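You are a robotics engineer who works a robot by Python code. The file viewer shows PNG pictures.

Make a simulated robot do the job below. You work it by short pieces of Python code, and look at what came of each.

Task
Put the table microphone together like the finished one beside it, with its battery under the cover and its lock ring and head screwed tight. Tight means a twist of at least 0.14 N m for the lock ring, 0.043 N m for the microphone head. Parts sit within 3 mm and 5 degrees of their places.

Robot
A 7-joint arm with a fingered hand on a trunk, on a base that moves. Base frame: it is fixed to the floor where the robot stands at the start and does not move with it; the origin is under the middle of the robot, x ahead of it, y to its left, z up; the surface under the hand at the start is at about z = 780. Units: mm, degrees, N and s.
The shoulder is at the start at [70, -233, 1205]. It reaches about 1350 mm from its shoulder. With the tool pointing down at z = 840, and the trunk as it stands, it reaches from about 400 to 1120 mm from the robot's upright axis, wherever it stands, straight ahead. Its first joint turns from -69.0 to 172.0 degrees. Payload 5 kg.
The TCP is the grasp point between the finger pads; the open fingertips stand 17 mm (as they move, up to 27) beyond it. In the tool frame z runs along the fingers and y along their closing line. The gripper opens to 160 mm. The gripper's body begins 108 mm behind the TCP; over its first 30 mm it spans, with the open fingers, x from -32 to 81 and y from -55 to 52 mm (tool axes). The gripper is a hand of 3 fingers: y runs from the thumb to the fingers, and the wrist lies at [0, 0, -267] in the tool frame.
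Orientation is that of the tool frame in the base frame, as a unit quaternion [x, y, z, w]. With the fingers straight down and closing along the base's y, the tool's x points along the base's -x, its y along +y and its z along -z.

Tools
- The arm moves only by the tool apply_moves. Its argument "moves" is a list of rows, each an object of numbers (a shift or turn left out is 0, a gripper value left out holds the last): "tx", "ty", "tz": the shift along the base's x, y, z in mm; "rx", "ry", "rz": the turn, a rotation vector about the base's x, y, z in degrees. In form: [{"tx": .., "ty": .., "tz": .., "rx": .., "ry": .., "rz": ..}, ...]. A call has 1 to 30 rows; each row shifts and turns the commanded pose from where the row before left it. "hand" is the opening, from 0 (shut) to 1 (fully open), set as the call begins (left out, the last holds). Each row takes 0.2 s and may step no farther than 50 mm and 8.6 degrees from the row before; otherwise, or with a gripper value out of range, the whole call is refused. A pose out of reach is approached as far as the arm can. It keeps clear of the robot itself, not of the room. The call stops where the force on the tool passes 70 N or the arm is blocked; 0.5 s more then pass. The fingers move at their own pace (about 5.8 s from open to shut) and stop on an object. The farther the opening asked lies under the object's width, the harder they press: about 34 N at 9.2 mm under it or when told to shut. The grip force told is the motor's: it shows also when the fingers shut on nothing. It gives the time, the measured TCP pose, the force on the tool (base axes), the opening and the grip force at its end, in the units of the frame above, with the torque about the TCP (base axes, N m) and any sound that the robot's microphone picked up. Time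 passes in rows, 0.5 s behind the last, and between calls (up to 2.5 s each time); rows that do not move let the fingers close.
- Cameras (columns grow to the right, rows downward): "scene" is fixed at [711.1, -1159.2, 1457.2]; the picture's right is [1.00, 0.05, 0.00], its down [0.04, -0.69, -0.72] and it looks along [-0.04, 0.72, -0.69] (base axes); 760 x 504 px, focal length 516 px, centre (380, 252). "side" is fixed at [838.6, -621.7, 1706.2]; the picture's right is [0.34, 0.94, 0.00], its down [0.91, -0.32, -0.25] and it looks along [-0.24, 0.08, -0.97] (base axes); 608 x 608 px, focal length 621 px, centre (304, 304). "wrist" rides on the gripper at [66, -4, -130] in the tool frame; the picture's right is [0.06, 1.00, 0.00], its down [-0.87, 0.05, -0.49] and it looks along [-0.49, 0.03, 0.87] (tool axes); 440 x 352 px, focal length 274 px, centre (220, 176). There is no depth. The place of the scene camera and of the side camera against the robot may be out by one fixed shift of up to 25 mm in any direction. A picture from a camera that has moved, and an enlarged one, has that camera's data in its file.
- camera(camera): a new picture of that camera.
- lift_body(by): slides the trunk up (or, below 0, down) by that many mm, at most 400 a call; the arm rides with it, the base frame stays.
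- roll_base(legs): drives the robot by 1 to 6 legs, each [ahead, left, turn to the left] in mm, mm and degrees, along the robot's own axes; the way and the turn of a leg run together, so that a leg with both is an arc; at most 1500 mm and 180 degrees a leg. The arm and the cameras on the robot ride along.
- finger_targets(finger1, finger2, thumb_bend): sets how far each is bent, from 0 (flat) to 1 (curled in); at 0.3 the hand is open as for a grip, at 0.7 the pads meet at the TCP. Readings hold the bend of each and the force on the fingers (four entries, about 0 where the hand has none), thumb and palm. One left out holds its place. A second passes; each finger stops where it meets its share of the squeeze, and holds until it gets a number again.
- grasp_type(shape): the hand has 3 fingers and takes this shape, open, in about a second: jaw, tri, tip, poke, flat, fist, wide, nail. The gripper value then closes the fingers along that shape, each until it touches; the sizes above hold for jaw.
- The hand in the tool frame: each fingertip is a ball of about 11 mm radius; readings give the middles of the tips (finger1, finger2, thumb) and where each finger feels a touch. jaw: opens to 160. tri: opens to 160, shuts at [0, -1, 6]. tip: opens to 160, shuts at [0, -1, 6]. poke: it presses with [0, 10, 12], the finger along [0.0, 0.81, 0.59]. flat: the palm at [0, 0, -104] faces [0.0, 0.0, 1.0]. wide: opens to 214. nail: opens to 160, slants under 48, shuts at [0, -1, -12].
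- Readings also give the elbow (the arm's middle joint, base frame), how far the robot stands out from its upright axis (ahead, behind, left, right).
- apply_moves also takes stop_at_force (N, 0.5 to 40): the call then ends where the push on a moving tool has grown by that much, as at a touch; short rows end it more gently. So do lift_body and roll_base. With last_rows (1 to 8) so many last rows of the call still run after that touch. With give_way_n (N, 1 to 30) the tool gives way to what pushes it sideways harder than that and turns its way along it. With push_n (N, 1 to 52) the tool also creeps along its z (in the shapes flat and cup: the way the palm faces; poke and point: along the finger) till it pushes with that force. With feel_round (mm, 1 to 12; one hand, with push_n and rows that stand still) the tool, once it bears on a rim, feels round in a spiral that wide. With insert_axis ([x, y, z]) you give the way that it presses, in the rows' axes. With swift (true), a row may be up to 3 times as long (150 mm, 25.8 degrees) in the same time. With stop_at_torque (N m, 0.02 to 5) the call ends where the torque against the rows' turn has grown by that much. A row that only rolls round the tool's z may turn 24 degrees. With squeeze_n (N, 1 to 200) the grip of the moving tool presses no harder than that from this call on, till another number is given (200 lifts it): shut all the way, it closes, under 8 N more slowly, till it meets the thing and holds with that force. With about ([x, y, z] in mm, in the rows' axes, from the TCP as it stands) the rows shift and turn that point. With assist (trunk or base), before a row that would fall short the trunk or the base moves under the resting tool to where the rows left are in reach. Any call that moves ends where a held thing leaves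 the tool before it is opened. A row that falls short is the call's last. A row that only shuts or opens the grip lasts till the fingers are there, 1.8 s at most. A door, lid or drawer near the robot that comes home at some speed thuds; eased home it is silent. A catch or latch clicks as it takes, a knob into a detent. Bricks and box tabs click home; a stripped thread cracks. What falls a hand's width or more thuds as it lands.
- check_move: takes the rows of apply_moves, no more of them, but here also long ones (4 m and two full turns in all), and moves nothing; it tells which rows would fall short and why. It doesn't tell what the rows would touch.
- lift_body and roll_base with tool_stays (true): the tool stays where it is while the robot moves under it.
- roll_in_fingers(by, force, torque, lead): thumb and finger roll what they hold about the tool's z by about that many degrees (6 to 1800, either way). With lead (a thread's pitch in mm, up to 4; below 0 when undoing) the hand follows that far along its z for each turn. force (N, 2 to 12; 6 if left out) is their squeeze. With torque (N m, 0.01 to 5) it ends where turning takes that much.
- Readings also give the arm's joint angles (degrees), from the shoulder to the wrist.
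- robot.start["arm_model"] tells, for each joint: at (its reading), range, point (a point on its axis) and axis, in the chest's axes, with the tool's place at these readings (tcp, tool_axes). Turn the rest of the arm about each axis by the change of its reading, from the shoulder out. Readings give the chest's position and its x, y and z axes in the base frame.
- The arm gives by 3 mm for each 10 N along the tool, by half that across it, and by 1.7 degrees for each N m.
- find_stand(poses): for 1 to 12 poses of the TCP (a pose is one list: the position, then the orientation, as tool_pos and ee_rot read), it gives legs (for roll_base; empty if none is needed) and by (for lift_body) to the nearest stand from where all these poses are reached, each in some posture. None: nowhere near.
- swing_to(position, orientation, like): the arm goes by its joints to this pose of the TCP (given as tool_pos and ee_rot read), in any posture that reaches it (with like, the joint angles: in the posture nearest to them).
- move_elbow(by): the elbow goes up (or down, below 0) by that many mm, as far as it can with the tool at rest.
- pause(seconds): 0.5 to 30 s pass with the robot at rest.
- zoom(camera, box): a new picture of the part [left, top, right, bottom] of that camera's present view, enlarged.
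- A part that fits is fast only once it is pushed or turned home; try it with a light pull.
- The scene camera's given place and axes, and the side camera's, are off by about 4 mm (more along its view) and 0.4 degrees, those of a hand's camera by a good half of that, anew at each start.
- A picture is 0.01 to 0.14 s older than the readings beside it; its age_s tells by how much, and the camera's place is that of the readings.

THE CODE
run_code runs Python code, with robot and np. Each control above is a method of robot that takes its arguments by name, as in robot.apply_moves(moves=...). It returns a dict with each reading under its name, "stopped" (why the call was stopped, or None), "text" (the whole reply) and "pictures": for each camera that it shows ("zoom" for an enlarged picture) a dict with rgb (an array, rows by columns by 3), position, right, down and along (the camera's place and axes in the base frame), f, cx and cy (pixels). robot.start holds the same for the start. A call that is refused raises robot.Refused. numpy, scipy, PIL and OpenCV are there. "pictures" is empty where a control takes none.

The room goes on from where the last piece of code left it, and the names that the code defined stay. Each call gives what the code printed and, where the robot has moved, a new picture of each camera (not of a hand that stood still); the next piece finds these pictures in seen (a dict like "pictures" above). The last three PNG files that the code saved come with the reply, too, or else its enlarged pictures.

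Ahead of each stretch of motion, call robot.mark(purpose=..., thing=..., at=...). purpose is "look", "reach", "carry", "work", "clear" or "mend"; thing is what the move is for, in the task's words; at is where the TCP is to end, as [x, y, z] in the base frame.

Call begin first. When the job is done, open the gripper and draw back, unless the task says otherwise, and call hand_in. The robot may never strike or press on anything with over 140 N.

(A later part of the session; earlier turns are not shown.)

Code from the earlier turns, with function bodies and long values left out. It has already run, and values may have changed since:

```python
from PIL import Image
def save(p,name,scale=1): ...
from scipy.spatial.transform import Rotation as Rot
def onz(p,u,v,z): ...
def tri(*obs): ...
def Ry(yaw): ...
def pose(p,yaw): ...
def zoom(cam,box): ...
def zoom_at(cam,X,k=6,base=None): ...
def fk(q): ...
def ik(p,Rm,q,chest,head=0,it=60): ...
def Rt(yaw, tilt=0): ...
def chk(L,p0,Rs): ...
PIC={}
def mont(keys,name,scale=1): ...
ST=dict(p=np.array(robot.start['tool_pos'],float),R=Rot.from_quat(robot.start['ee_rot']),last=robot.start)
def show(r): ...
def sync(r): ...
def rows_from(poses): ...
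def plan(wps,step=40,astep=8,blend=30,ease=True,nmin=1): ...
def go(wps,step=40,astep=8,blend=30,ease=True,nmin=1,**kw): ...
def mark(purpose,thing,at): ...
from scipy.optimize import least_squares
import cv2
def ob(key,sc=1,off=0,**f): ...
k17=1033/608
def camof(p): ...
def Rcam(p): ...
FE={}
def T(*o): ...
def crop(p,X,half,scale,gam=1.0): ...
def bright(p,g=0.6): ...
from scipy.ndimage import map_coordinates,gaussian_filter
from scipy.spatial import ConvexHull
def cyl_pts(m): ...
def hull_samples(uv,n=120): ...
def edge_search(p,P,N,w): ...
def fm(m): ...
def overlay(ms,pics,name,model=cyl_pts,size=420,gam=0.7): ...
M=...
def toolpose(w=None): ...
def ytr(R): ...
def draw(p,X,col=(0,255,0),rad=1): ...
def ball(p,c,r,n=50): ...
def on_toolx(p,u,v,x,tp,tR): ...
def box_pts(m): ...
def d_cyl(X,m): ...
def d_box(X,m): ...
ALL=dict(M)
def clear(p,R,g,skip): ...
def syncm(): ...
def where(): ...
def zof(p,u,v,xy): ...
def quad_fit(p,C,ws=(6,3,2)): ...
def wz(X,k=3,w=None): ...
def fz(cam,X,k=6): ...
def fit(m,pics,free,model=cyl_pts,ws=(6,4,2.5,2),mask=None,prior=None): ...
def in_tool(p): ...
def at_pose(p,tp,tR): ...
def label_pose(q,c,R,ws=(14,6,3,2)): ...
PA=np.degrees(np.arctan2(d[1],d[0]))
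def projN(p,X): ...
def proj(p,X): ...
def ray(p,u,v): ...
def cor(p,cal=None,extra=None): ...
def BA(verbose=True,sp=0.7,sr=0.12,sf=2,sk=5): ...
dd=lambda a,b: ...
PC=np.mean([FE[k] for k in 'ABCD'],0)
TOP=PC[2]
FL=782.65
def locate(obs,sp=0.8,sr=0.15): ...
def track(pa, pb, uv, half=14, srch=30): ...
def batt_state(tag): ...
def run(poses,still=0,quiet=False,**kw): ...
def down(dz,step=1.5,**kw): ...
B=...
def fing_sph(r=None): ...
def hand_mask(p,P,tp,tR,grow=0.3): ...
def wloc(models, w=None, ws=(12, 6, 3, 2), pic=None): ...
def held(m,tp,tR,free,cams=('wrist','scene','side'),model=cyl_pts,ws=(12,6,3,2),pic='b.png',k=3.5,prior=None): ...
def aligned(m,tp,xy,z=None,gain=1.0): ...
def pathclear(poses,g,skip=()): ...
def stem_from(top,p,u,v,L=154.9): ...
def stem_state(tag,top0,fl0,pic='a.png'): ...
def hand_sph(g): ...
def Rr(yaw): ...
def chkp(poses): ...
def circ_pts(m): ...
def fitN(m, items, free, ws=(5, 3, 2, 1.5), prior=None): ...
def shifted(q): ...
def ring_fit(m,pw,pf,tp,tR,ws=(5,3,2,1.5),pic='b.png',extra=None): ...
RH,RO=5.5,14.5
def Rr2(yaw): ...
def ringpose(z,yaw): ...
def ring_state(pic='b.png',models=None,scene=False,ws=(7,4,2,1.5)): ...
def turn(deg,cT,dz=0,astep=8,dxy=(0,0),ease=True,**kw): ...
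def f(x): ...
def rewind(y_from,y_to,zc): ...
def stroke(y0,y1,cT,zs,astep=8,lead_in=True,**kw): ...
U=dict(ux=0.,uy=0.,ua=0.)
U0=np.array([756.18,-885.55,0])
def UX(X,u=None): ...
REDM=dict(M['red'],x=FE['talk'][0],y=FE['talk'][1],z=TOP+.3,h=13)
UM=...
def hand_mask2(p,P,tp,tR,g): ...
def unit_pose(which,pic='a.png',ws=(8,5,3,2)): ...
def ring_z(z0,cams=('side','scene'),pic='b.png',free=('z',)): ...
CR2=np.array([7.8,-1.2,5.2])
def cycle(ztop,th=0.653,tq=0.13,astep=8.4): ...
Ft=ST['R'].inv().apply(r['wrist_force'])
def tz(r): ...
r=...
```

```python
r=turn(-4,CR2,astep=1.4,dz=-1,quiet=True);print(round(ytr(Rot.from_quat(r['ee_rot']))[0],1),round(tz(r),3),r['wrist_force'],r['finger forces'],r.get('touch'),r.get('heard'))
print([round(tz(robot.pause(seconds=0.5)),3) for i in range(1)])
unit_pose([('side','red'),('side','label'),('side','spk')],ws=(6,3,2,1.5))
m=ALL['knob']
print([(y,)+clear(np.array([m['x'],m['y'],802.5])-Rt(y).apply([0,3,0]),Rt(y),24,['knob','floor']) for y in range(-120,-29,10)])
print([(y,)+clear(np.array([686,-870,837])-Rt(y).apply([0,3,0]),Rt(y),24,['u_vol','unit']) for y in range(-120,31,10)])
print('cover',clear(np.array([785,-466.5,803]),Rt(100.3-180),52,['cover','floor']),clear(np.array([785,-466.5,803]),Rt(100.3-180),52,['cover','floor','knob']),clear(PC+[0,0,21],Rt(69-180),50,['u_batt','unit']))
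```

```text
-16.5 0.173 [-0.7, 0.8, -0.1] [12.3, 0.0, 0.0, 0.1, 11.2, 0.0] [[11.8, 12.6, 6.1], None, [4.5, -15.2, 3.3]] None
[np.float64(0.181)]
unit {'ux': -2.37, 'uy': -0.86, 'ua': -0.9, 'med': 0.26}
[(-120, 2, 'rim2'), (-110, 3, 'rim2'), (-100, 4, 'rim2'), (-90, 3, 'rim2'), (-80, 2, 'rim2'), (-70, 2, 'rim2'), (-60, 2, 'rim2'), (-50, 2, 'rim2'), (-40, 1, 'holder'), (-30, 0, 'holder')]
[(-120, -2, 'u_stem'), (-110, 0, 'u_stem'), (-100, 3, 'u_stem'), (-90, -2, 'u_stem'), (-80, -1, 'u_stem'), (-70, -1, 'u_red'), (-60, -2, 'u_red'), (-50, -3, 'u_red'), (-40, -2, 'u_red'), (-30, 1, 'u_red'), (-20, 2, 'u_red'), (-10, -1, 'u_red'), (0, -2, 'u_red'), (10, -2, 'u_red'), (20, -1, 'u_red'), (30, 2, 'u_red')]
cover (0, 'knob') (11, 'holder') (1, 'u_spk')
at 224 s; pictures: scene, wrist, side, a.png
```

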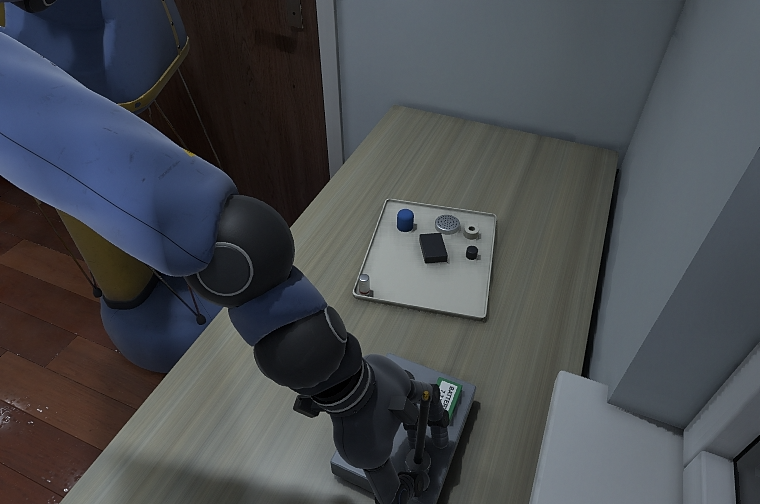

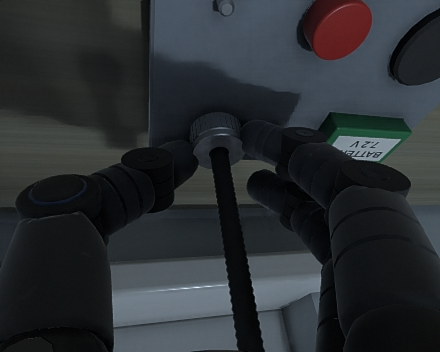

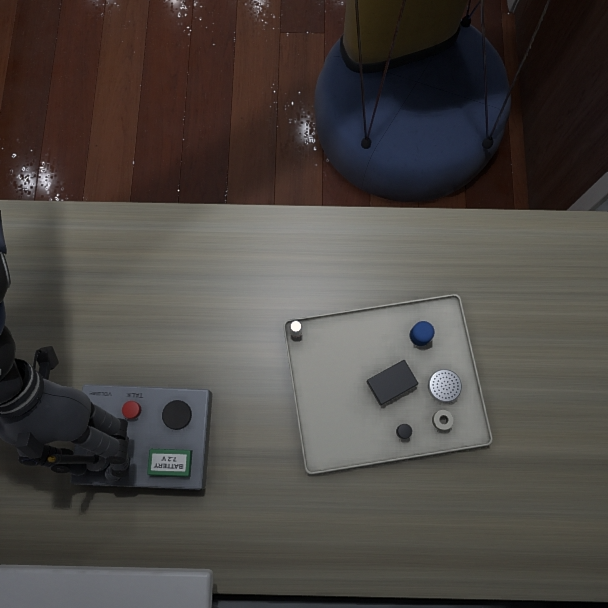

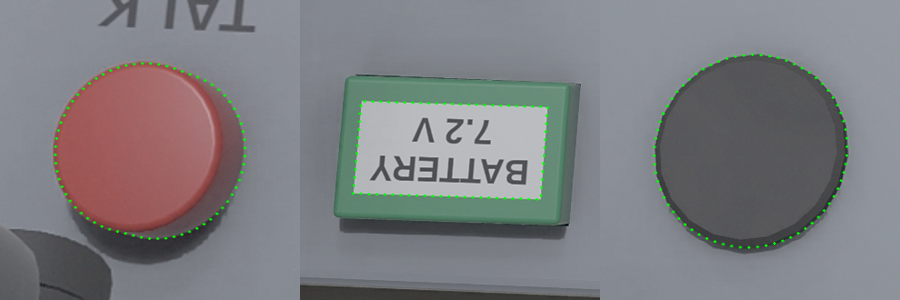

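```python
PIC['k3']=wz(UX(U0)+[0,0,832],5)
def unwrap(k):
    q=cor(k);c=UX(U0);tp,tR=toolpose(PIC[k])
    items=[(q,(lambda rr:lambda m:circ_pts(dict(m,r=rr)))(rr),lambda q,P,N:hand_mask(q,P,tp,tR)) for rr in(RH,RO)]
    u0={'k0':(402,390),'k1':(382,399),'k2':(393,398)}.get(k)
    if u0: c=onz(q,u0[0]/1.7,u0[1]/1.7,838.2)
    m=fitN(dict(x=c[0],y=c[1],z=838.2),items[:1],['x','y'],(4,3,2) if u0 else (16,10,5,3,2))
    an=np.radians(np.arange(120,240,.1));zz=np.arange(822.5,832,.1)
    A,Z=np.meshgrid(an,zz);uv=projN(q,np.c_[m['x']+15.2*np.cos(A.ravel()),m['y']+15.2*np.sin(A.ravel()),Z.ravel()])
    g=map_coordinates(q['rgb'].mean(2),[uv[:,1]-.5,uv[:,0]-.5],order=1).reshape(A.shape)
    print(k,ytr(tR)[0].round(2),fm(m));return np.clip((g-gaussian_filter(g,25))*6+128,0,255)
Image.fromarray(np.vstack([unwrap(k) for k in('k0','k1','k2','k3')]).astype(np.uint8)).save('a.png')
```

```text
k0 5.26 {'x': 756.78, 'y': -884.22, 'z': 838.2, 'med': 0.26}
k1 -6.59 {'x': 757.77, 'y': -886.01, 'z': 838.2, 'med': 0.31}
k2 -12.42 {'x': 757.77, 'y': -885.6, 'z': 838.2, 'med': 0.28}
k3 -16.37 {'x': 754.86, 'y': -883.96, 'z': 838.2, 'med': 0.26}
at 224 s; pictures: a.png
```

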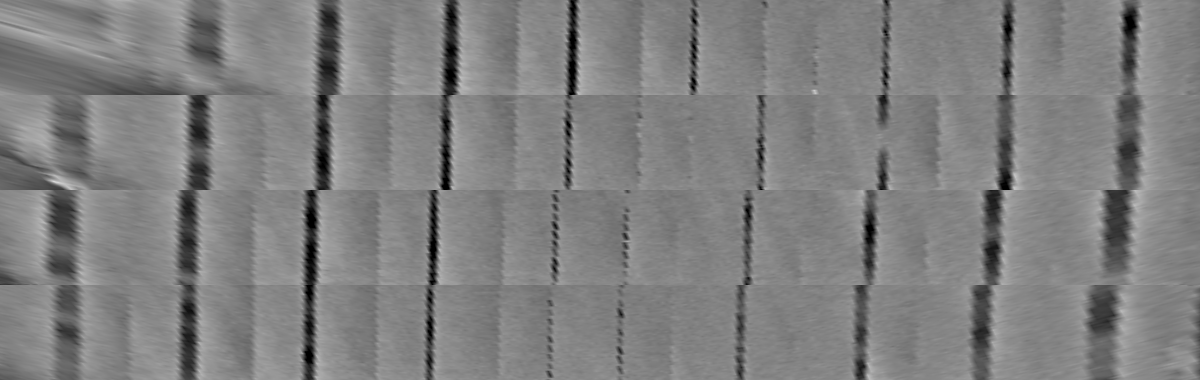

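```python
def upd_unit():
    for k,X in dict(u_red=FE['talk'],u_vol=FE['vol'],u_stem=U0,u_sock=U0,u_batt=PC,u_spk=[B['spk']['x'],B['spk']['y'],0]).items():
        if k in ALL: c=UX(X);ALL[k]=dict(ALL[k],x=c[0],y=c[1])
ALL['u_sock'].update(r=15.3,h=21.8);upd_unit()
m=fit(M['knob'],[cor(fz('side',(855,-475,790))),cor(fz('scene',(855,-475,790)))],['x','y'],ws=(4,2));print(fm(m));assert m['inl']>.8
tp,tR=toolpose();ST['p']=(ST['p']+tp)/2;p=ST['p']
back=-ST['R'].apply([0,0,1]);back[2]=0;back/=np.linalg.norm(back)
Rg=Rt(-100);g=np.array([m['x'],m['y'],0])-Rg.apply([0,3.3,0])
pa=[(p,Rot.from_euler('z',2,degrees=True)*ST['R'])]+plan([(p+back*8+[0,0,26],ST['R']),(p+back*55+[0,10,62],ST['R']),(g+[-20,-60,900],Rt(-90,3)),(g+[0,0,860],Rg),(g+[0,0,824],Rg)],step=30,blend=20)
pc=pathclear(pa,35);print(len(pa),pc,chkp(pa[:30]))
assert min(c[0] for c in pc[2:])>=5
mark('reach','volume knob',g+[0,0,803])
r=run(pa[:6],hand=35/160,quiet=True)
r=run(pa[6:],hand=23/160)
tp,tR=wloc([cyl_pts(m),circ_pts(dict(x=FE['grille'][0],y=FE['grille'][1],z=FL+9.5,r=23.8))],pic='b.png')
```

```text
{'x': 855.18, 'y': -475.22, 'z': 782.7, 'r': 10.42, 'h': 17.01, 'f': 1, 'inl': 0.98, 'med': 0.24}
22 [(0, 'u_sock'), (3, 'u_sock'), (11, 'u_stem'), (13, 'u_stem'), (28, 'u_stem'), (29, 'u_stem'), (40, 'u_stem'), (55, 'u_red'), (61, 'u_spk'), (61, 'u_spk'), (66, 'u_spk'), (74, 'unit'), (92, 'unit'), (95, 'rim3'), (94, 'rim3'), (99, 'rim2'), (89, 'knob'), (71, 'knob'), (55, 'cover'), (37, 'cover'), (20, 'cover'), (14, 'cover')] every row is in reach
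pos [850.5, -475.6, 824.7] yaw,tilt,roll [-100.23    0.26   -0.22] cmd [ 851.93 -474.64  824.  ] {'stopped': None, 'time_s': 229.3, 'wrist_force': [-0.9, 0.1, -0.2], 'torque': [-0.01, -0.02, -0.03], 'finger_gap': 22.7, 'finger_force': 0.1, 'shape': 'jaw', 'bend': [0.64, 0.64, 0.64], 'finger forces': [0.0, 0.0, 0.1, 0.0, 0.0, 0.0], 'fingertips': [[14.6, 20.8, 6.0], [-15.6, 22.2, 6.1], [-0.5, -23.5, 4.6]], 'joint angles': [-60.3, 141.0, 31.8, 86.2, -53.2, 24.6, 143.8], "joints allow a turn about the tool's z of": [30.0, -320.0]}
wloc [-1.06 -3.21 -2.54  2.56  0.    0.12] med 0.21 n [np.int64(46), np.int64(25)] -> [ 849.4  -478.67  821.89] [-100.04   -2.12   -0.6 ]
at 229 s; pictures: scene, wrist, side, b.png
```

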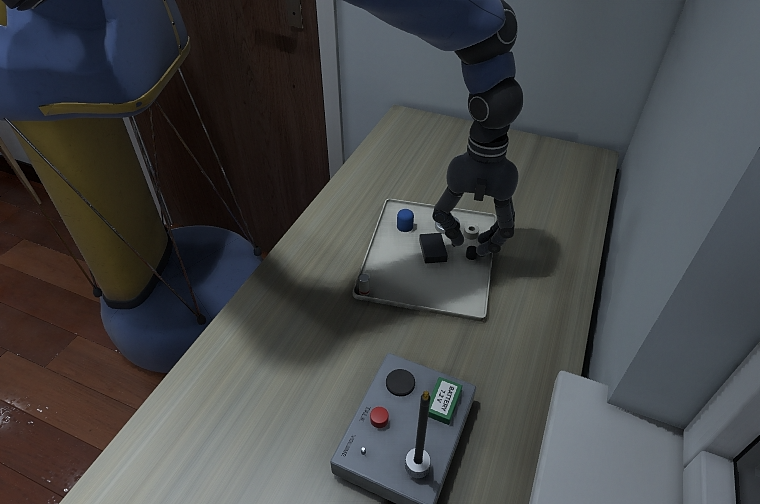

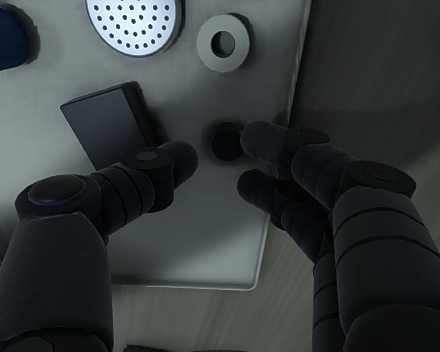

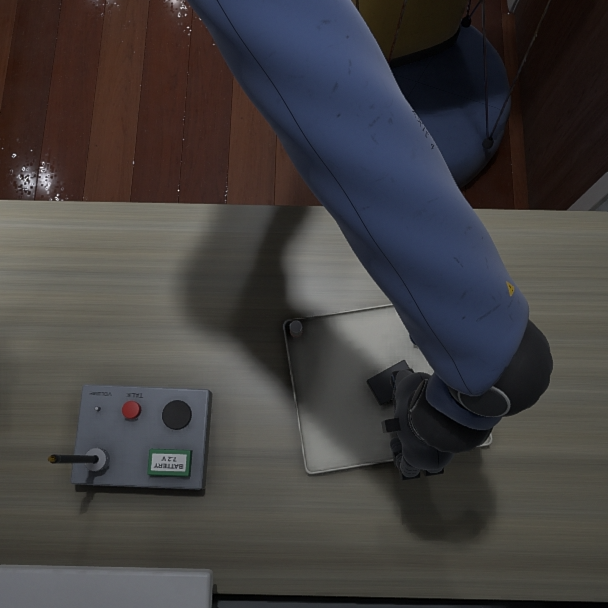

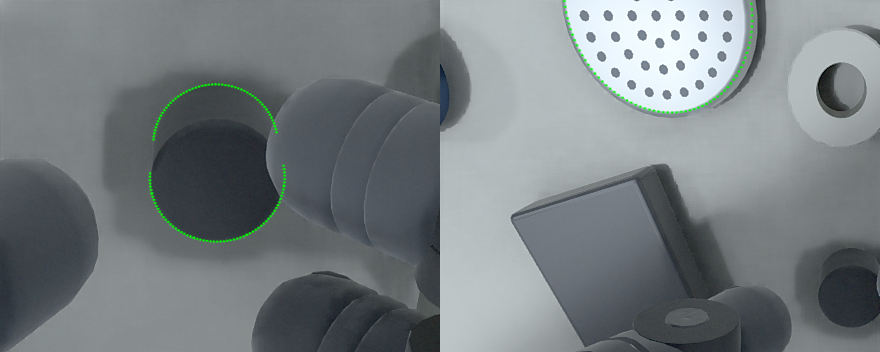

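```python
import inspect
def wloc(models,w=None,ws=(12,6,3,2),pic=None):
    if w is None: w=robot.camera(camera='wrist')['pictures']['wrist']
    tp,tR=toolpose(w);tp=(tp+np.array(ST['last']['tool_pos']))/2;items=[]
    for X in models:
        uv=projN(cor(w),X);k=float(np.clip(220/np.ptp(uv,axis=0).max(),1.5,4));items.append((wz(X.mean(0),k,w),X))
    x=np.zeros(6);P6=lambda x:(tp+x[:3],Rot.from_rotvec(x[3:],degrees=True)*tR)
    for p,X in items: edge_search(p,np.array([[9.,9]]),np.array([[1.,0]]),2)
    for wd in ws:
        data=[]
        for p,X in items:
            q=at_pose(p,*P6(x));P,N=hull_samples(projN(q,X),60);E,wt=edge_search(q,P,N,wd);data.append((p,X,E,N,wt*hand_mask(q,P,*P6(x))))
        f=lambda x:np.concatenate([0.5*wt*((projN(at_pose(p,*P6(x)),X)@N.T).max(0)-(E*N).sum(1)) for p,X,E,N,wt in data]+[np.tile(x/[1,1,1,.15,.15,.15]*.05,100)])
        s=least_squares(f,x,loss='soft_l1' if wd>3 else 'cauchy',f_scale=0.5);x=s.x
    f_=s.fun[:-600];print('wloc',x,'med',round(2*np.median(abs(f_[f_!=0])),2),'n',[int((d[4]>0).sum()) for d in data],'->',P6(x)[0],ytr(P6(x)[1]))
    if pic:
        o=[]
        for p,X in items:
            q=bright(at_pose(p,*P6(x)),.5);uv=projN(q,X);o.append(draw(q,X[ConvexHull(uv).vertices],rad=.6))
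        mont(o,pic)
    return P6(x)
tp,tR=wloc([cyl_pts(m)]);assert np.linalg.norm(tp-ST['p'])<4
ST['p']=tp;ST['R']=Rot.from_rotvec(0.6*(tR*ST['R'].inv()).as_rotvec())*ST['R']
unit_pose([('side','red'),('side','label'),('side','spk'),('scene','red'),('scene','spk')],ws=(5,3,2,1.5))
r=run([(g+[0,0,z],Rg) for z in(820,815.5,811,807.5,805,803)],stop_at_force=4)
assert ST['p'][2]<805
r=run([],still=5,hand=0,squeeze_n=18)
ff=r['finger forces'];assert ff[4]>8 and min(ff[:2])>3
VP=UX(FE['vol']);Rp=Rt(-22);pp=VP+[0,0,4+20.3]-Rp.apply([0,3.3,0])
mark('carry','volume knob',pp-[0,0,13])
r=run([(g+[0,0,803+z],Rg) for z in(3,11,22,34)])
tp,tR=toolpose();tp=(tp+ST['p']*2)/3;c=tp+tR.apply([0,3.3,20.3])
ps=[shifted(at_pose(wz(c+[0,0,8],3.5),tp,tR)),cor(fz('scene',c+[0,0,8]))];mk=lambda q,P,N:hand_mask(q,P,tp,tR)
km=fitN(dict(m,x=c[0],y=c[1],z=c[2],ax=0,ay=0),[(p,cyl_pts,mk) for p in ps],['x','y','z','ax','ay','dx','dy','dz'],(10,5,3,2),prior=dict(dx=(0,.7),dy=(0,.7),dz=(0,.5)));print(fm(km))
overlay(km,[ps[0](km),ps[1]],'b.png',size=500,gam=.5)
```

```text
wloc [-0.2  -0.27 -0.35 -0.01  0.04 -0.  ] med 0.13 n [47] -> [ 849.54 -476.2   824.42] [-100.15    0.42   -0.19]
unit {'ux': -2.6, 'uy': -0.78, 'ua': -1.04, 'med': 0.25}
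pos [852.7, -474.6, 802.3] yaw,tilt,roll [-100.14   -0.37   -0.44] cmd [ 851.93 -474.64  803.  ] {'stopped': None, 'time_s': 230.9, 'wrist_force': [-0.2, 0.7, 0.5], 'torque': [0.03, -0.02, 0.0], 'finger_gap': 22.8, 'finger_force': 0.0, 'shape': 'jaw', 'bend': [0.64, 0.64, 0.64], 'finger forces': [0.1, 0.1, 0.0, 0.0, 0.1, 0.1], 'fingertips': [[14.6, 20.8, 6.0], [-15.6, 22.2, 6.1], [-0.5, -23.5, 4.6]], 'joint angles': [-62.3, 141.0, 32.0, 85.1, -51.8, 24.3, 143.7], "joints allow a turn about the tool's z of": [30.0, -320.0]}
pos [852.5, -474.6, 802.4] yaw,tilt,roll [-100.14   -0.37   -0.44] cmd [ 851.93 -474.64  803.  ] {'stopped': None, 'time_s': 233.4, 'wrist_force': [-0.1, 0.5, 0.3], 'mean force': [0.24, 0.11, 0.6], 'torque': [0.02, 0.01, 0.02], 'finger_gap': 8.3, 'finger_force': 17.3, 'shape': 'jaw', 'bend': [0.68, 0.7, 0.67], 'finger forces': [8.7, 5.8, 0.0, 0.0, 15.4, 0.1], 'fingertips': [[15.3, 13.4, 5.9], [-14.2, 11.2, 5.9], [0.4, -16.2, 6.1]], 'touch': [[9.7, 9.1, 6.0], [-7.1, 7.5, 6.4], [1.1, -8.1, 4.8]], 'joint angles': [-62.3, 141.0, 32.0, 85.2, -51.8, 24.3, 143.7], "joints allow a turn about the tool's z of": [30.0, -320.0]}
pos [852.3, -474.7, 837.7] yaw,tilt,roll [-100.14   -0.37   -0.44] cmd [ 851.93 -474.64  837.  ] {'stopped': None, 'time_s': 234.9, 'wrist_force': [0.3, -0.2, 0.0], 'torque': [-0.02, 0.02, -0.02], 'finger_gap': 8.5, 'finger_force': 18.2, 'shape': 'jaw', 'bend': [0.68, 0.7, 0.67], 'finger forces': [9.5, 6.4, 0.0, 0.0, 16.8, 0.0], 'fingertips': [[15.3, 13.4, 5.9], [-14.2, 11.2, 5.9], [0.3, -17.3, 3.2]], 'touch': [[9.2, 9.1, 6.0], [-8.3, 7.3, 6.2], [0.8, -7.7, 5.1]], 'joint angles': [-59.6, 141.1, 32.0, 85.9, -53.6, 25.8, 143.5], "joints allow a turn about the tool's z of": [30.0, -320.0]}
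{'x': 854.09, 'y': -473.82, 'z': 817.59, 'r': 10.42, 'h': 17.01, 'f': 1, 'inl': 0.98, 'med': 0.06, 'ax': 2.41, 'ay': 0.95, 'dx': 0.12, 'dy': -0.06, 'dz': -0.01}
at 235 s; pictures: scene, wrist, side, a.png, b.png
```

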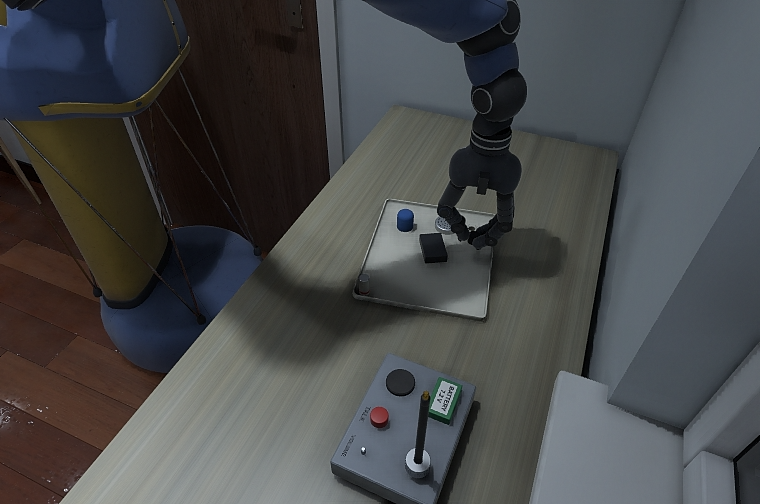

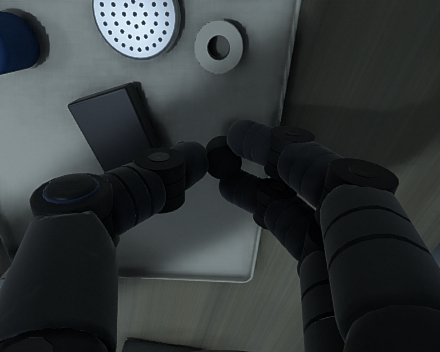

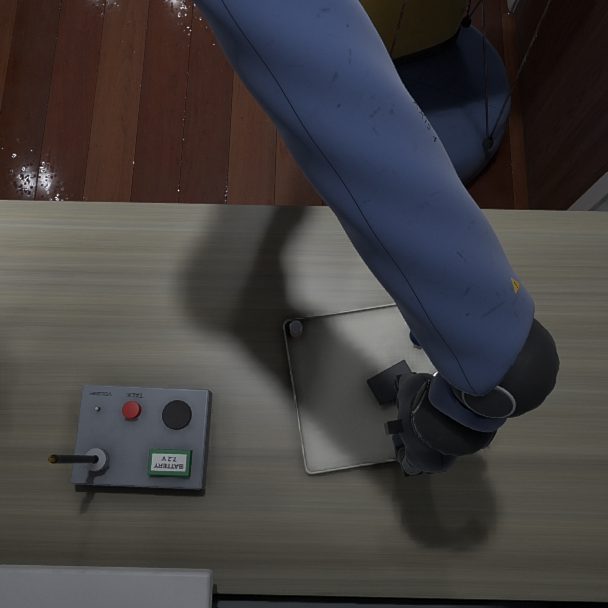

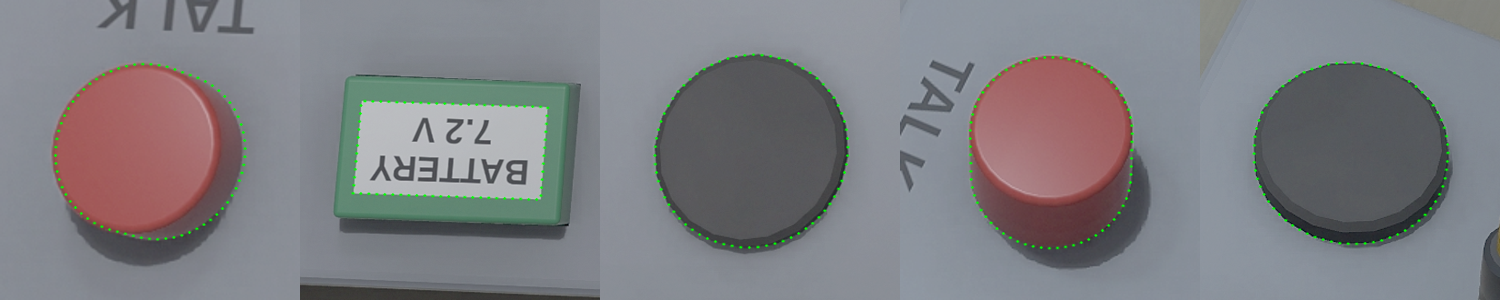

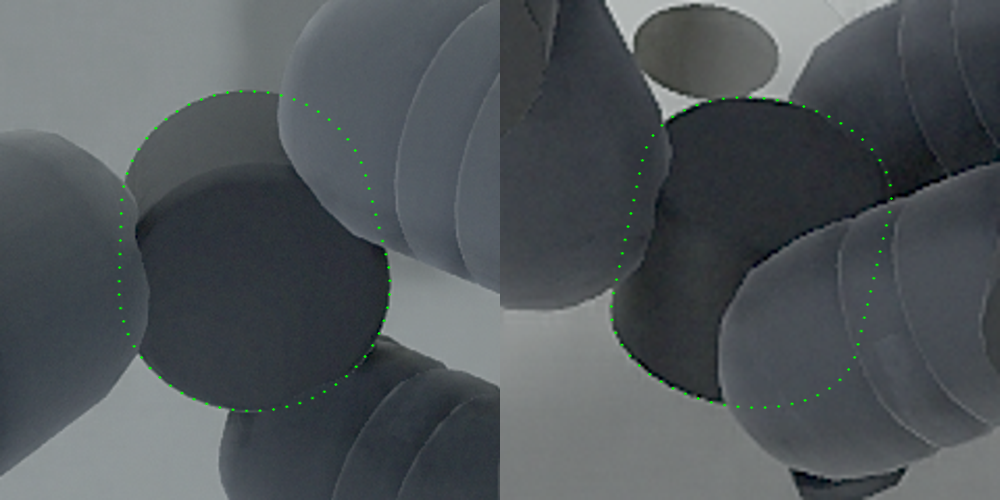

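```python
unit_pose([('side','vol'),('scene','vol'),('side','label'),('side','spk'),('scene','spk'),('scene','label')],ws=(2.5,2,1.5));upd_unit()
c=UX(FE['talk']);rr_=fit(dict(REDM,x=c[0],y=c[1]),[cor(fz('side',c)),cor(fz('scene',c))],['x','y','z','ax','ay'],ws=(4,2));print(fm(rr_),c,TOP)
REDM['z']=rr_['z'];UM['red']=cyl_pts(REDM)
def in_hand(m,tp,tR):
    t=tp+[m.get('dx',0),m.get('dy',0),m.get('dz',0)];a=np.array([np.tan(np.radians(m['ax'])),np.tan(np.radians(m['ay'])),1])
    return tR.inv().apply(np.array([m['x'],m['y'],m['z']])-t),tR.inv().apply(a/np.linalg.norm(a))
def level(u,yaw,gain=1): return Rt(yaw)*Rot.from_rotvec(gain*Rot.align_vectors([[0,0,-1]],[u])[0].as_rotvec())
cT,uT=in_hand(km,tp,tR);print(cT,uT)
ST['R']=Rot.from_rotvec(0.6*(tR*ST['R'].inv()).as_rotvec())*ST['R']
VP=UX(FE['vol']);Rp=level(uT,-22,.85);pp=VP+[0,0,3.5]-Rp.apply(cT)
poses=plan([(ST['p']+[-25,-45,40],Rt(-92)),(pp+[-2,60,32],Rp),(pp+[0,0,22],Rp),(pp,Rp)],step=30,blend=22)
pc=pathclear(poses,10);print(len(poses),pc,chkp(poses[:30]))
assert min(c[0] for c in pc)>=5
r=run(poses)
def unit_models(keys): return [UX(UM[k]) for k in keys]
UM['ringtop']=circ_pts(dict(x=U0[0],y=U0[1],z=838.25,r=14.5));UM['ringhole']=circ_pts(dict(x=U0[0],y=U0[1],z=838.25,r=5.5));UM['volcyl']=cyl_pts(B['vol'])
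```

```text
unit {'ux': -2.58, 'uy': -0.79, 'ua': -1.01, 'med': 0.25}
{'x': 704.14, 'y': -826.04, 'z': 817.61, 'r': 11.92, 'h': 13, 'f': 1, 'inl': 1.0, 'med': 0.15, 'ax': -0.57, 'ay': -0.31} [ 704.06 -825.88  825.26] 816.5641630987113
[ 0.88  1.83 19.62] [ 0.03  0.03 -1.  ]
18 [(28, 'knob'), (42, 'knob'), (61, 'knob'), (72, 'cover'), (77, 'rim3'), (72, 'rim3'), (73, 'rim3'), (76, 'rim3'), (56, 'unit'), (46, 'unit'), (42, 'u_spk'), (41, 'u_spk'), (37, 'u_red'), (34, 'u_red'), (29, 'u_stem'), (16, 'u_stem'), (13, 'u_stem'), (12, 'u_vol')] every row is in reach
pos [688.8, -872.8, 849.7] yaw,tilt,roll [-22.13  -1.41   1.24] cmd [ 686.77 -873.14  849.34] {'stopped': None, 'time_s': 238.9, 'wrist_force': [0.8, 0.3, -0.2], 'torque': [0.01, 0.0, 0.0], 'finger_gap': 7.9, 'finger_force': 18.1, 'shape': 'jaw', 'bend': [0.68, 0.7, 0.67], 'finger forces': [10.2, 5.5, 0.0, 0.0, 16.3, 0.0], 'fingertips': [[15.3, 13.4, 5.9], [-14.2, 11.2, 5.9], [0.3, -17.3, 3.2]], 'touch': [[9.2, 9.1, 5.6], [-8.9, 7.1, 5.9], [1.1, -7.4, 5.1]], 'joint angles': [-44.6, 128.7, -5.6, 74.1, -39.0, 40.9, 40.3], "joints allow a turn about the tool's z of": [150.0, -250.0]}
at 239 s; pictures: scene, wrist, side, a.png
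```

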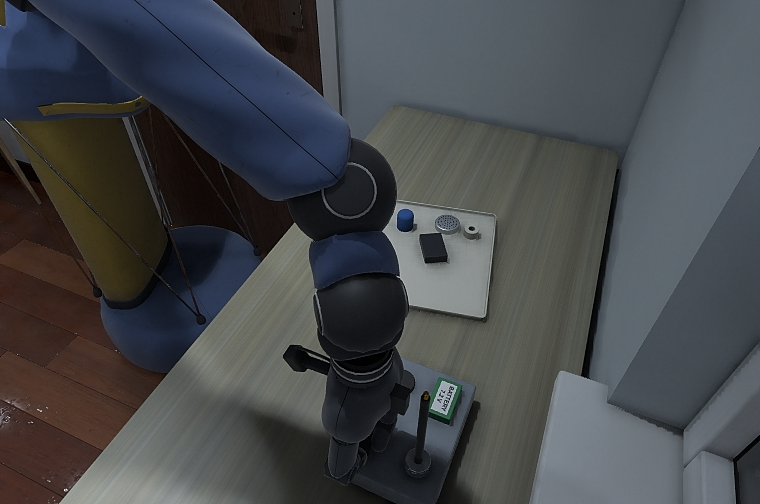

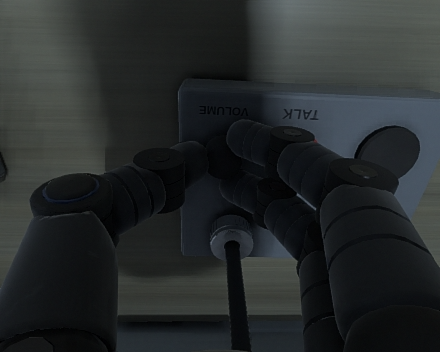

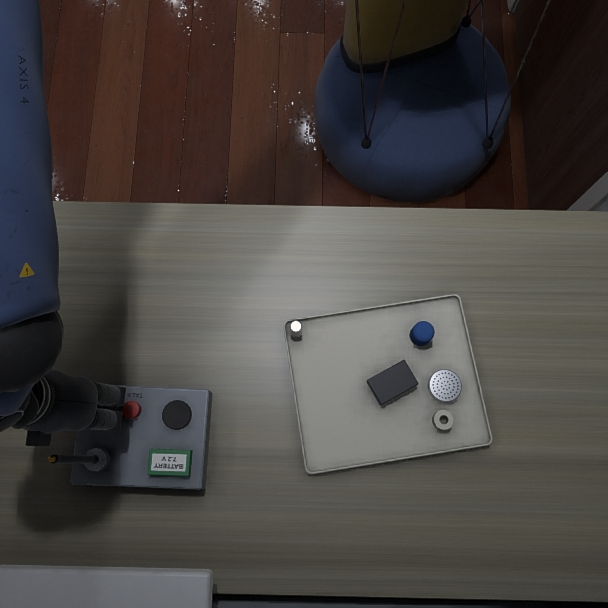

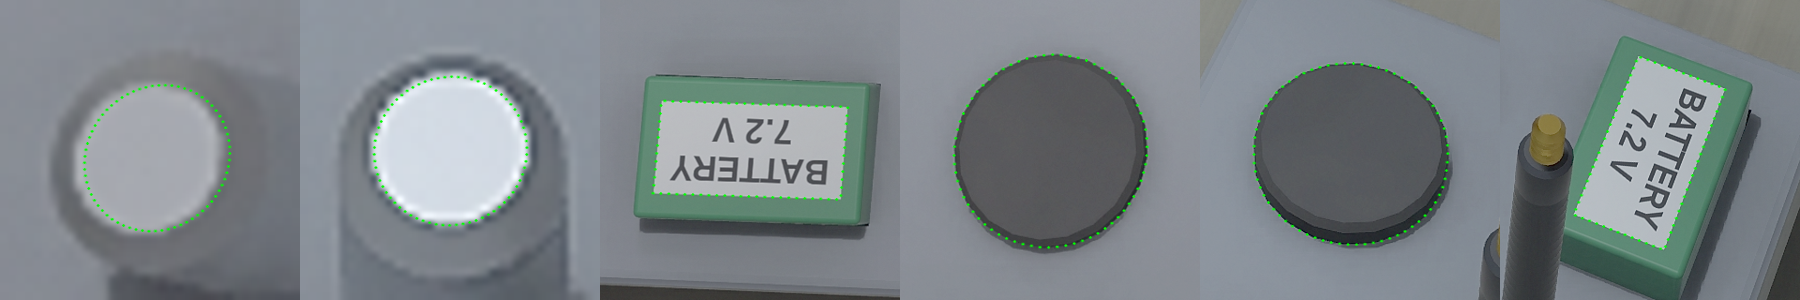

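```python
def rect(p,c,u,half=(20,7),res=.1):
    a=np.radians(PA);gx,gy=np.meshgrid(np.arange(-half[0],half[0],res),np.arange(-half[1],half[1],res))
    X=np.c_[c[0]+gx.ravel()*np.cos(a)-gy.ravel()*np.sin(a),c[1]+gx.ravel()*np.sin(a)+gy.ravel()*np.cos(a),np.full(gx.size,TOP)]
    uv=projN(p,UX(X,u));g=np.log(map_coordinates(p['rgb'].mean(2),[uv[:,1]-.5,uv[:,0]-.5],order=1).reshape(gx.shape)+3)
    return (gaussian_filter(g,2)-gaussian_filter(g,20)).astype(np.float32)
TXT=dict(vol=(onz(cor('sd_sock'),238,80,TOP),(11,4.5)),talk=(onz(cor('sd_sock'),467,86,TOP),(13,5)))
def text_off(k,tp,tR):
    c,h=TXT[k];a=rect(cor('sd_sock'),c,dict(ux=0,uy=0,ua=0),h);b=rect(at_pose(wz(UX(c),4),tp,tR),c,U,(h[0]+2.5,h[1]+2.5))
    m=cv2.matchTemplate(b,a,cv2.TM_CCOEFF_NORMED);j,i=np.unravel_index(m.argmax(),m.shape);d=np.array([i-25,j-25])*.1;an=np.radians(PA)
    return np.array([d[0]*np.cos(an)-d[1]*np.sin(an),d[0]*np.sin(an)+d[1]*np.cos(an)]),round(float(m.max()),2)
def knob_state():
    tp,tR=wloc(unit_models(['ringtop','ringhole','spk']),pic='a.png');offs=[text_off(k,tp,tR) for k in TXT];print(offs)
    c=tp+tR.apply(cT);u=tR.apply(uT);m0=dict(km,x=c[0],y=c[1],z=c[2],ax=np.degrees(u[0]),ay=np.degrees(u[1]));print('predicted',c-VP,np.degrees(u[:2]))
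    m1=held(m0,tp,tR,['x','y','ax'],cams=('wrist',),ws=(4,3,2));print('fit',np.array([m1['x'],m1['y'],m1['z']])-VP);return tp,tR,m1,offs
tp,tR,m1,offs=knob_state()
```

```text
wloc [-0.46 -1.72 -1.81  0.02 -0.01  0.11] med 0.33 n [43, 42, 38] -> [ 688.03 -874.06  848.03] [-21.85  -1.29   1.44]
[(array([0.44, 0.05]), 0.99), (array([0.35, 0.08]), 0.99)]
predicted [ 1.26 -1.    2.18] [-0.12  0.56]
held {'x': 687.38, 'y': -871.44, 'z': np.float64(828.49), 'r': 10.42, 'h': 17.01, 'f': 1, 'inl': 0.32, 'med': 0.09, 'ax': 0.77, 'ay': np.float64(0.56), 'dx': 0.12, 'dy': -0.06, 'dz': -0.01}
fit [ 0.97 -1.02  2.18]
at 239 s; pictures: a.png, b.png
```

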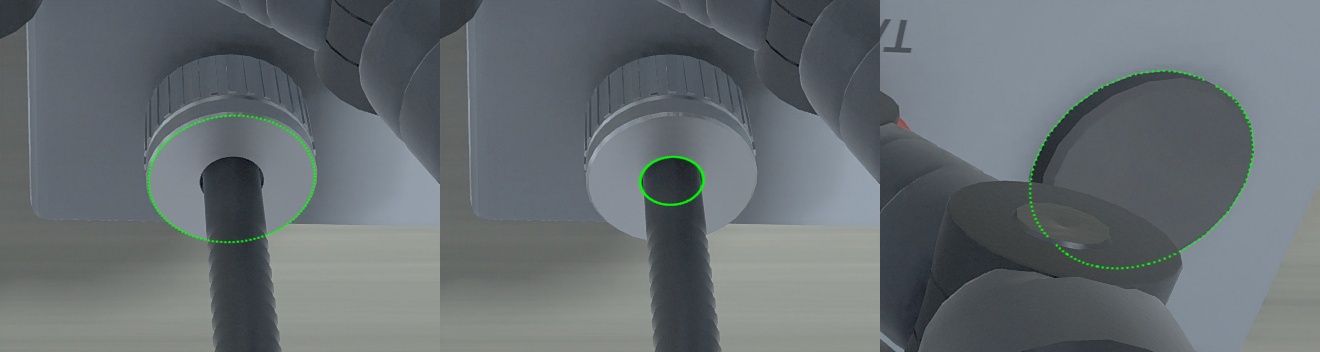

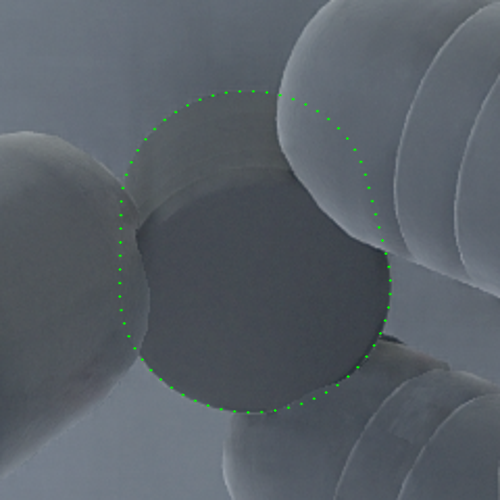

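```python
ST['p']=tp-[.4,0,0];p=ST['p']+[-.7,.9,-1.0]
r=run([(p,ST['R'])],quiet=True)
tp,tR,m1,offs=knob_state()
e=VP[:2]-[0,.1]-(np.array([m1['x'],m1['y']])+(tp+tR.apply(cT))[:2])/2+offs[0][0];print('rest',e);assert np.linalg.norm(e)<1.2
ST['p']=tp-np.r_[offs[0][0],0];p=ST['p']+np.r_[e*.8,0]
mark('work','volume knob',p-[0,0,10])
r=run([(p-[0,0,z],ST['R']) for z in np.arange(0.3,25,1.7)],stop_at_force=18)
def pull(r,F=3,k=1.45):
    dz=(max(r['wrist_force'][2],0)+F)/k
    r=run([(ST['p']+[0,0,dz*t],ST['R']) for t in(.35,.7,1)],still=2);ST['p']=ST['p']-[0,0,dz-F/k];return r
if 'snap' in str(r.get('heard')): r=pull(r)
tp,tR,m1,offs=knob_state();print('bottom over housing',m1['z']-TOP)
```

```text
wloc [ 0.82 -0.96 -1.87 -0.05 -0.01  0.14] med 0.34 n [42, 40, 37] -> [ 687.42 -873.62  847.14] [-21.76  -1.44   1.68]
[(array([ 0.5 , -0.08]), 0.99), (array([ 0.41, -0.05]), 0.99)]
predicted [ 0.62 -0.46  1.31] [-0.07  0.29]
held {'x': 686.73, 'y': -870.87, 'z': np.float64(827.62), 'r': 10.42, 'h': 17.01, 'f': 1, 'inl': 0.3, 'med': 0.13, 'ax': 0.98, 'ay': np.float64(0.29), 'dx': 0.12, 'dy': -0.06, 'dz': -0.01}
fit [ 0.31 -0.45  1.31]
rest [0.04 0.28]
pos [687.2, -872.6, 837.1] yaw,tilt,roll [-22.01  -1.52   1.81] cmd [ 686.94 -873.32  837.1 ] {'stopped': "stopped in row 14: the force on the tool changed by as much as was asked; the commanded pose now lies on the row's line, as far along as the tool got", 'time_s': 242.8, 'wrist_force': [-2.4, -0.8, 3.9], 'torque': [0.07, 0.0, 0.07], 'finger_gap': 8.8, 'finger_force': 17.3, 'shape': 'jaw', 'bend': [0.68, 0.7, 0.67], 'finger forces': [11.0, 7.2, 0.0, 0.1, 18.6, 0.1], 'fingertips': [[15.3, 13.4, 5.9], [-14.2, 11.2, 5.9], [0.3, -17.3, 3.2]], 'touch': [[9.2, 9.1, 6.0], [-7.4, 6.4, 6.1], [0.9, -7.6, 5.4]], 'joint angles': [-46.0, 128.3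, -4.9, 73.5, -38.5, 41.1, 40.3], "joints allow a turn about the tool's z of": [150.0, -250.0], 'heard': 'snap', 'stopped in row 14': "the force on the tool changed by as much as was asked; the commanded pose now lies on the row's line, as far along as the tool got"}
pos [687.0, -872.3, 837.3] yaw,tilt,roll [-22.01  -1.72   1.65] cmd [ 686.94 -873.32  841.86] {'stopped': None, 'time_s': 244.0, 'wrist_force': [-1.5, -2.4, -4.0], 'mean force': [-1.55, -2.01, -3.81], 'torque': [-0.02, 0.03, 0.01], 'finger_gap': 8.3, 'finger_force': 18.3, 'shape': 'jaw', 'bend': [0.68, 0.7, 0.67], 'finger forces': [9.7, 6.8, 0.0, 0.1, 17.0, 0.0], 'fingertips': [[14.4, 14.0, 7.4], [-14.2, 11.2, 5.9], [0.3, -17.3, 3.2]], 'touch': [[8.6, 9.6, 5.4], [-7.7, 7.0, 5.9], [1.9, -8.5, 5.1]], 'joint angles': [-45.7, 128.3, -4.9, 73.7, -38.7, 41.0, 40.3], "joints allow a turn about the tool's z of": [150.0, -250.0]}
wloc [-0.02 -1.19 -1.11  0.05 -0.03  0.1 ] med 0.32 n [44, 39, 37] -> [ 687.56 -873.38  836.65] [-21.8   -1.66   1.87]
[(array([0.44, 0.05]), 0.98), (array([0.35, 0.08]), 0.92)]
predicted [ 0.72 -0.14 -9.17] [0.06 0.04]
held {'x': 686.59, 'y': -870.78, 'z': np.float64(817.14), 'r': 10.42, 'h': 17.01, 'f': 1, 'inl': 0.33, 'med': 0.17, 'ax': 1.12, 'ay': np.float64(0.04), 'dx': 0.12, 'dy': -0.06, 'dz': -0.01}
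fit [ 0.17 -0.36 -9.17]
bottom over housing 0.5713088643249193
at 244 s; pictures: scene, wrist, side, a.png, b.png
```

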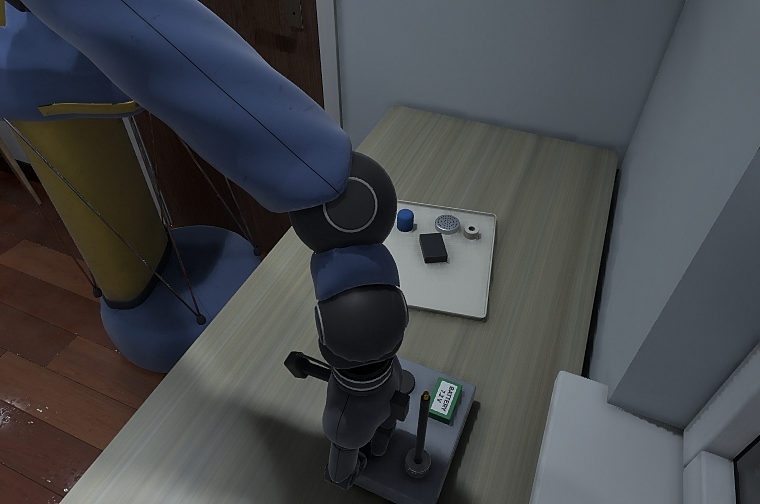

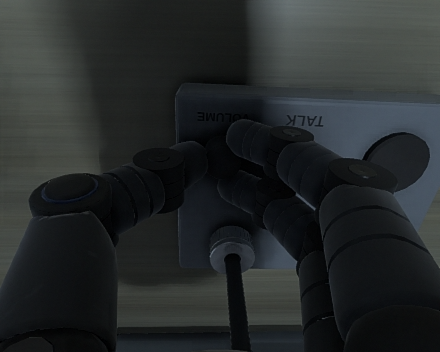

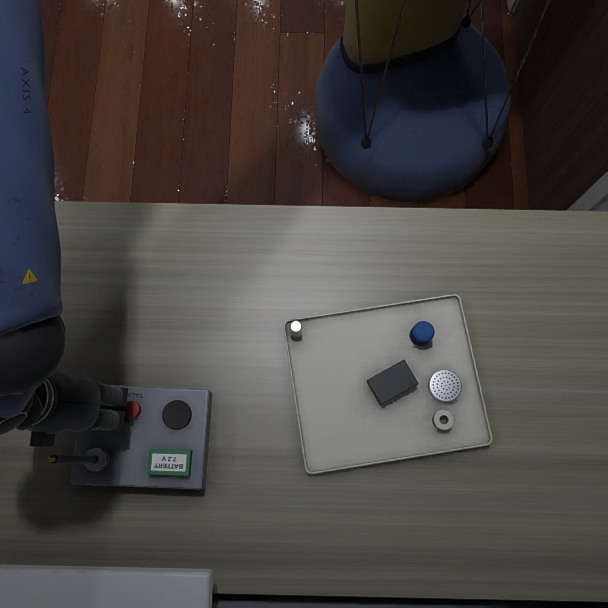

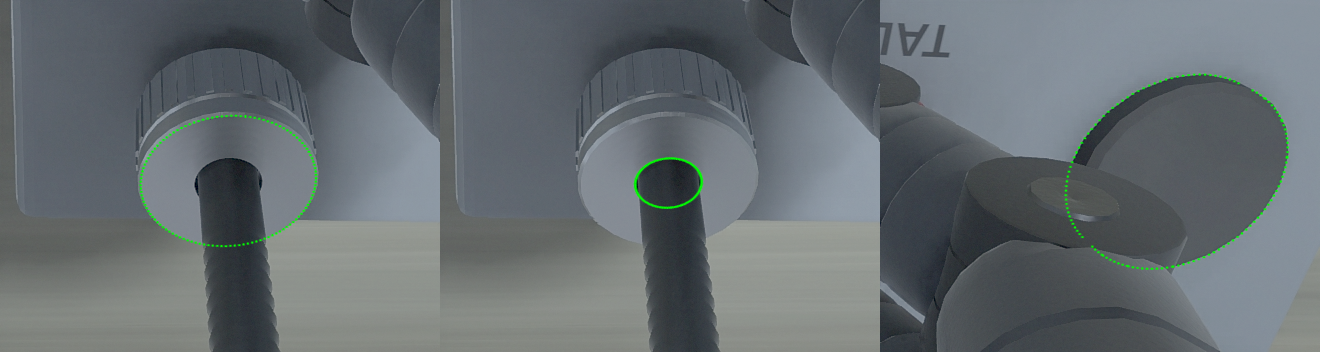

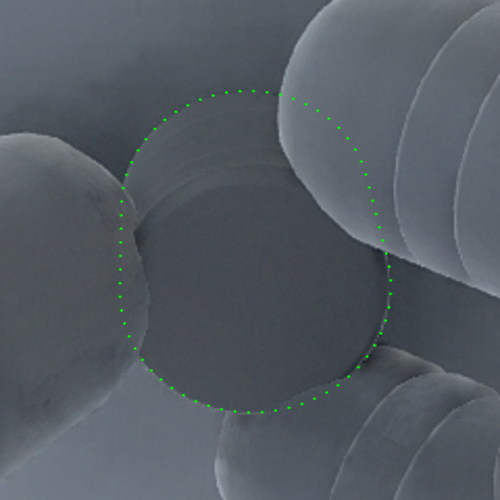

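```python
zt=FL+15.5
P1,P3,P4=[onz(cor('sd_c'),u/k17,v/k17,zt) for u,v in[(425,188),(951,229),(570,446)]];P2=onz(cor('sd_b'),345/k17,335/k17,zt)
d=P2-P1+P3-P4;print((P1+P2+P3+P4)/4,np.linalg.norm(P2-P1),np.linalg.norm(P3-P4),np.linalg.norm(P1-P4),np.linalg.norm(P2-P3),np.degrees(np.arctan2(d[1],d[0])))
c=(P1+P2+P3+P4)/4
cv0=dict(x=c[0],y=c[1],z=FL,l=np.linalg.norm(d)/2,w=np.linalg.norm(P1-P4),h=16,a=np.degrees(np.arctan2(d[1],d[0])),f=1.2)
ps=[cor(fz('side',c)),cor(fz('scene',c))]
overlay(cv0,ps,'a.png',model=box_pts,size=760,gam=.5)
cv=fit(cv0,ps,['x','y','l','w','h','a'],model=box_pts,ws=(2.5,2,1.5));print(fm(cv))
overlay(cv,ps,'b.png',model=box_pts,size=760,gam=.5)
```

```text
[ 784.93 -466.02  798.15] 62.512370454955615 62.630981531703085 41.054721415381685 40.695349269787926 99.73829675304034
{'x': 784.82, 'y': -466.06, 'z': 782.65, 'l': 63.2, 'w': 41.03, 'h': 16.54, 'a': 100.15, 'f': 1.2, 'inl': 0.95, 'med': 0.36}
at 244 s; pictures: a.png, b.png
```

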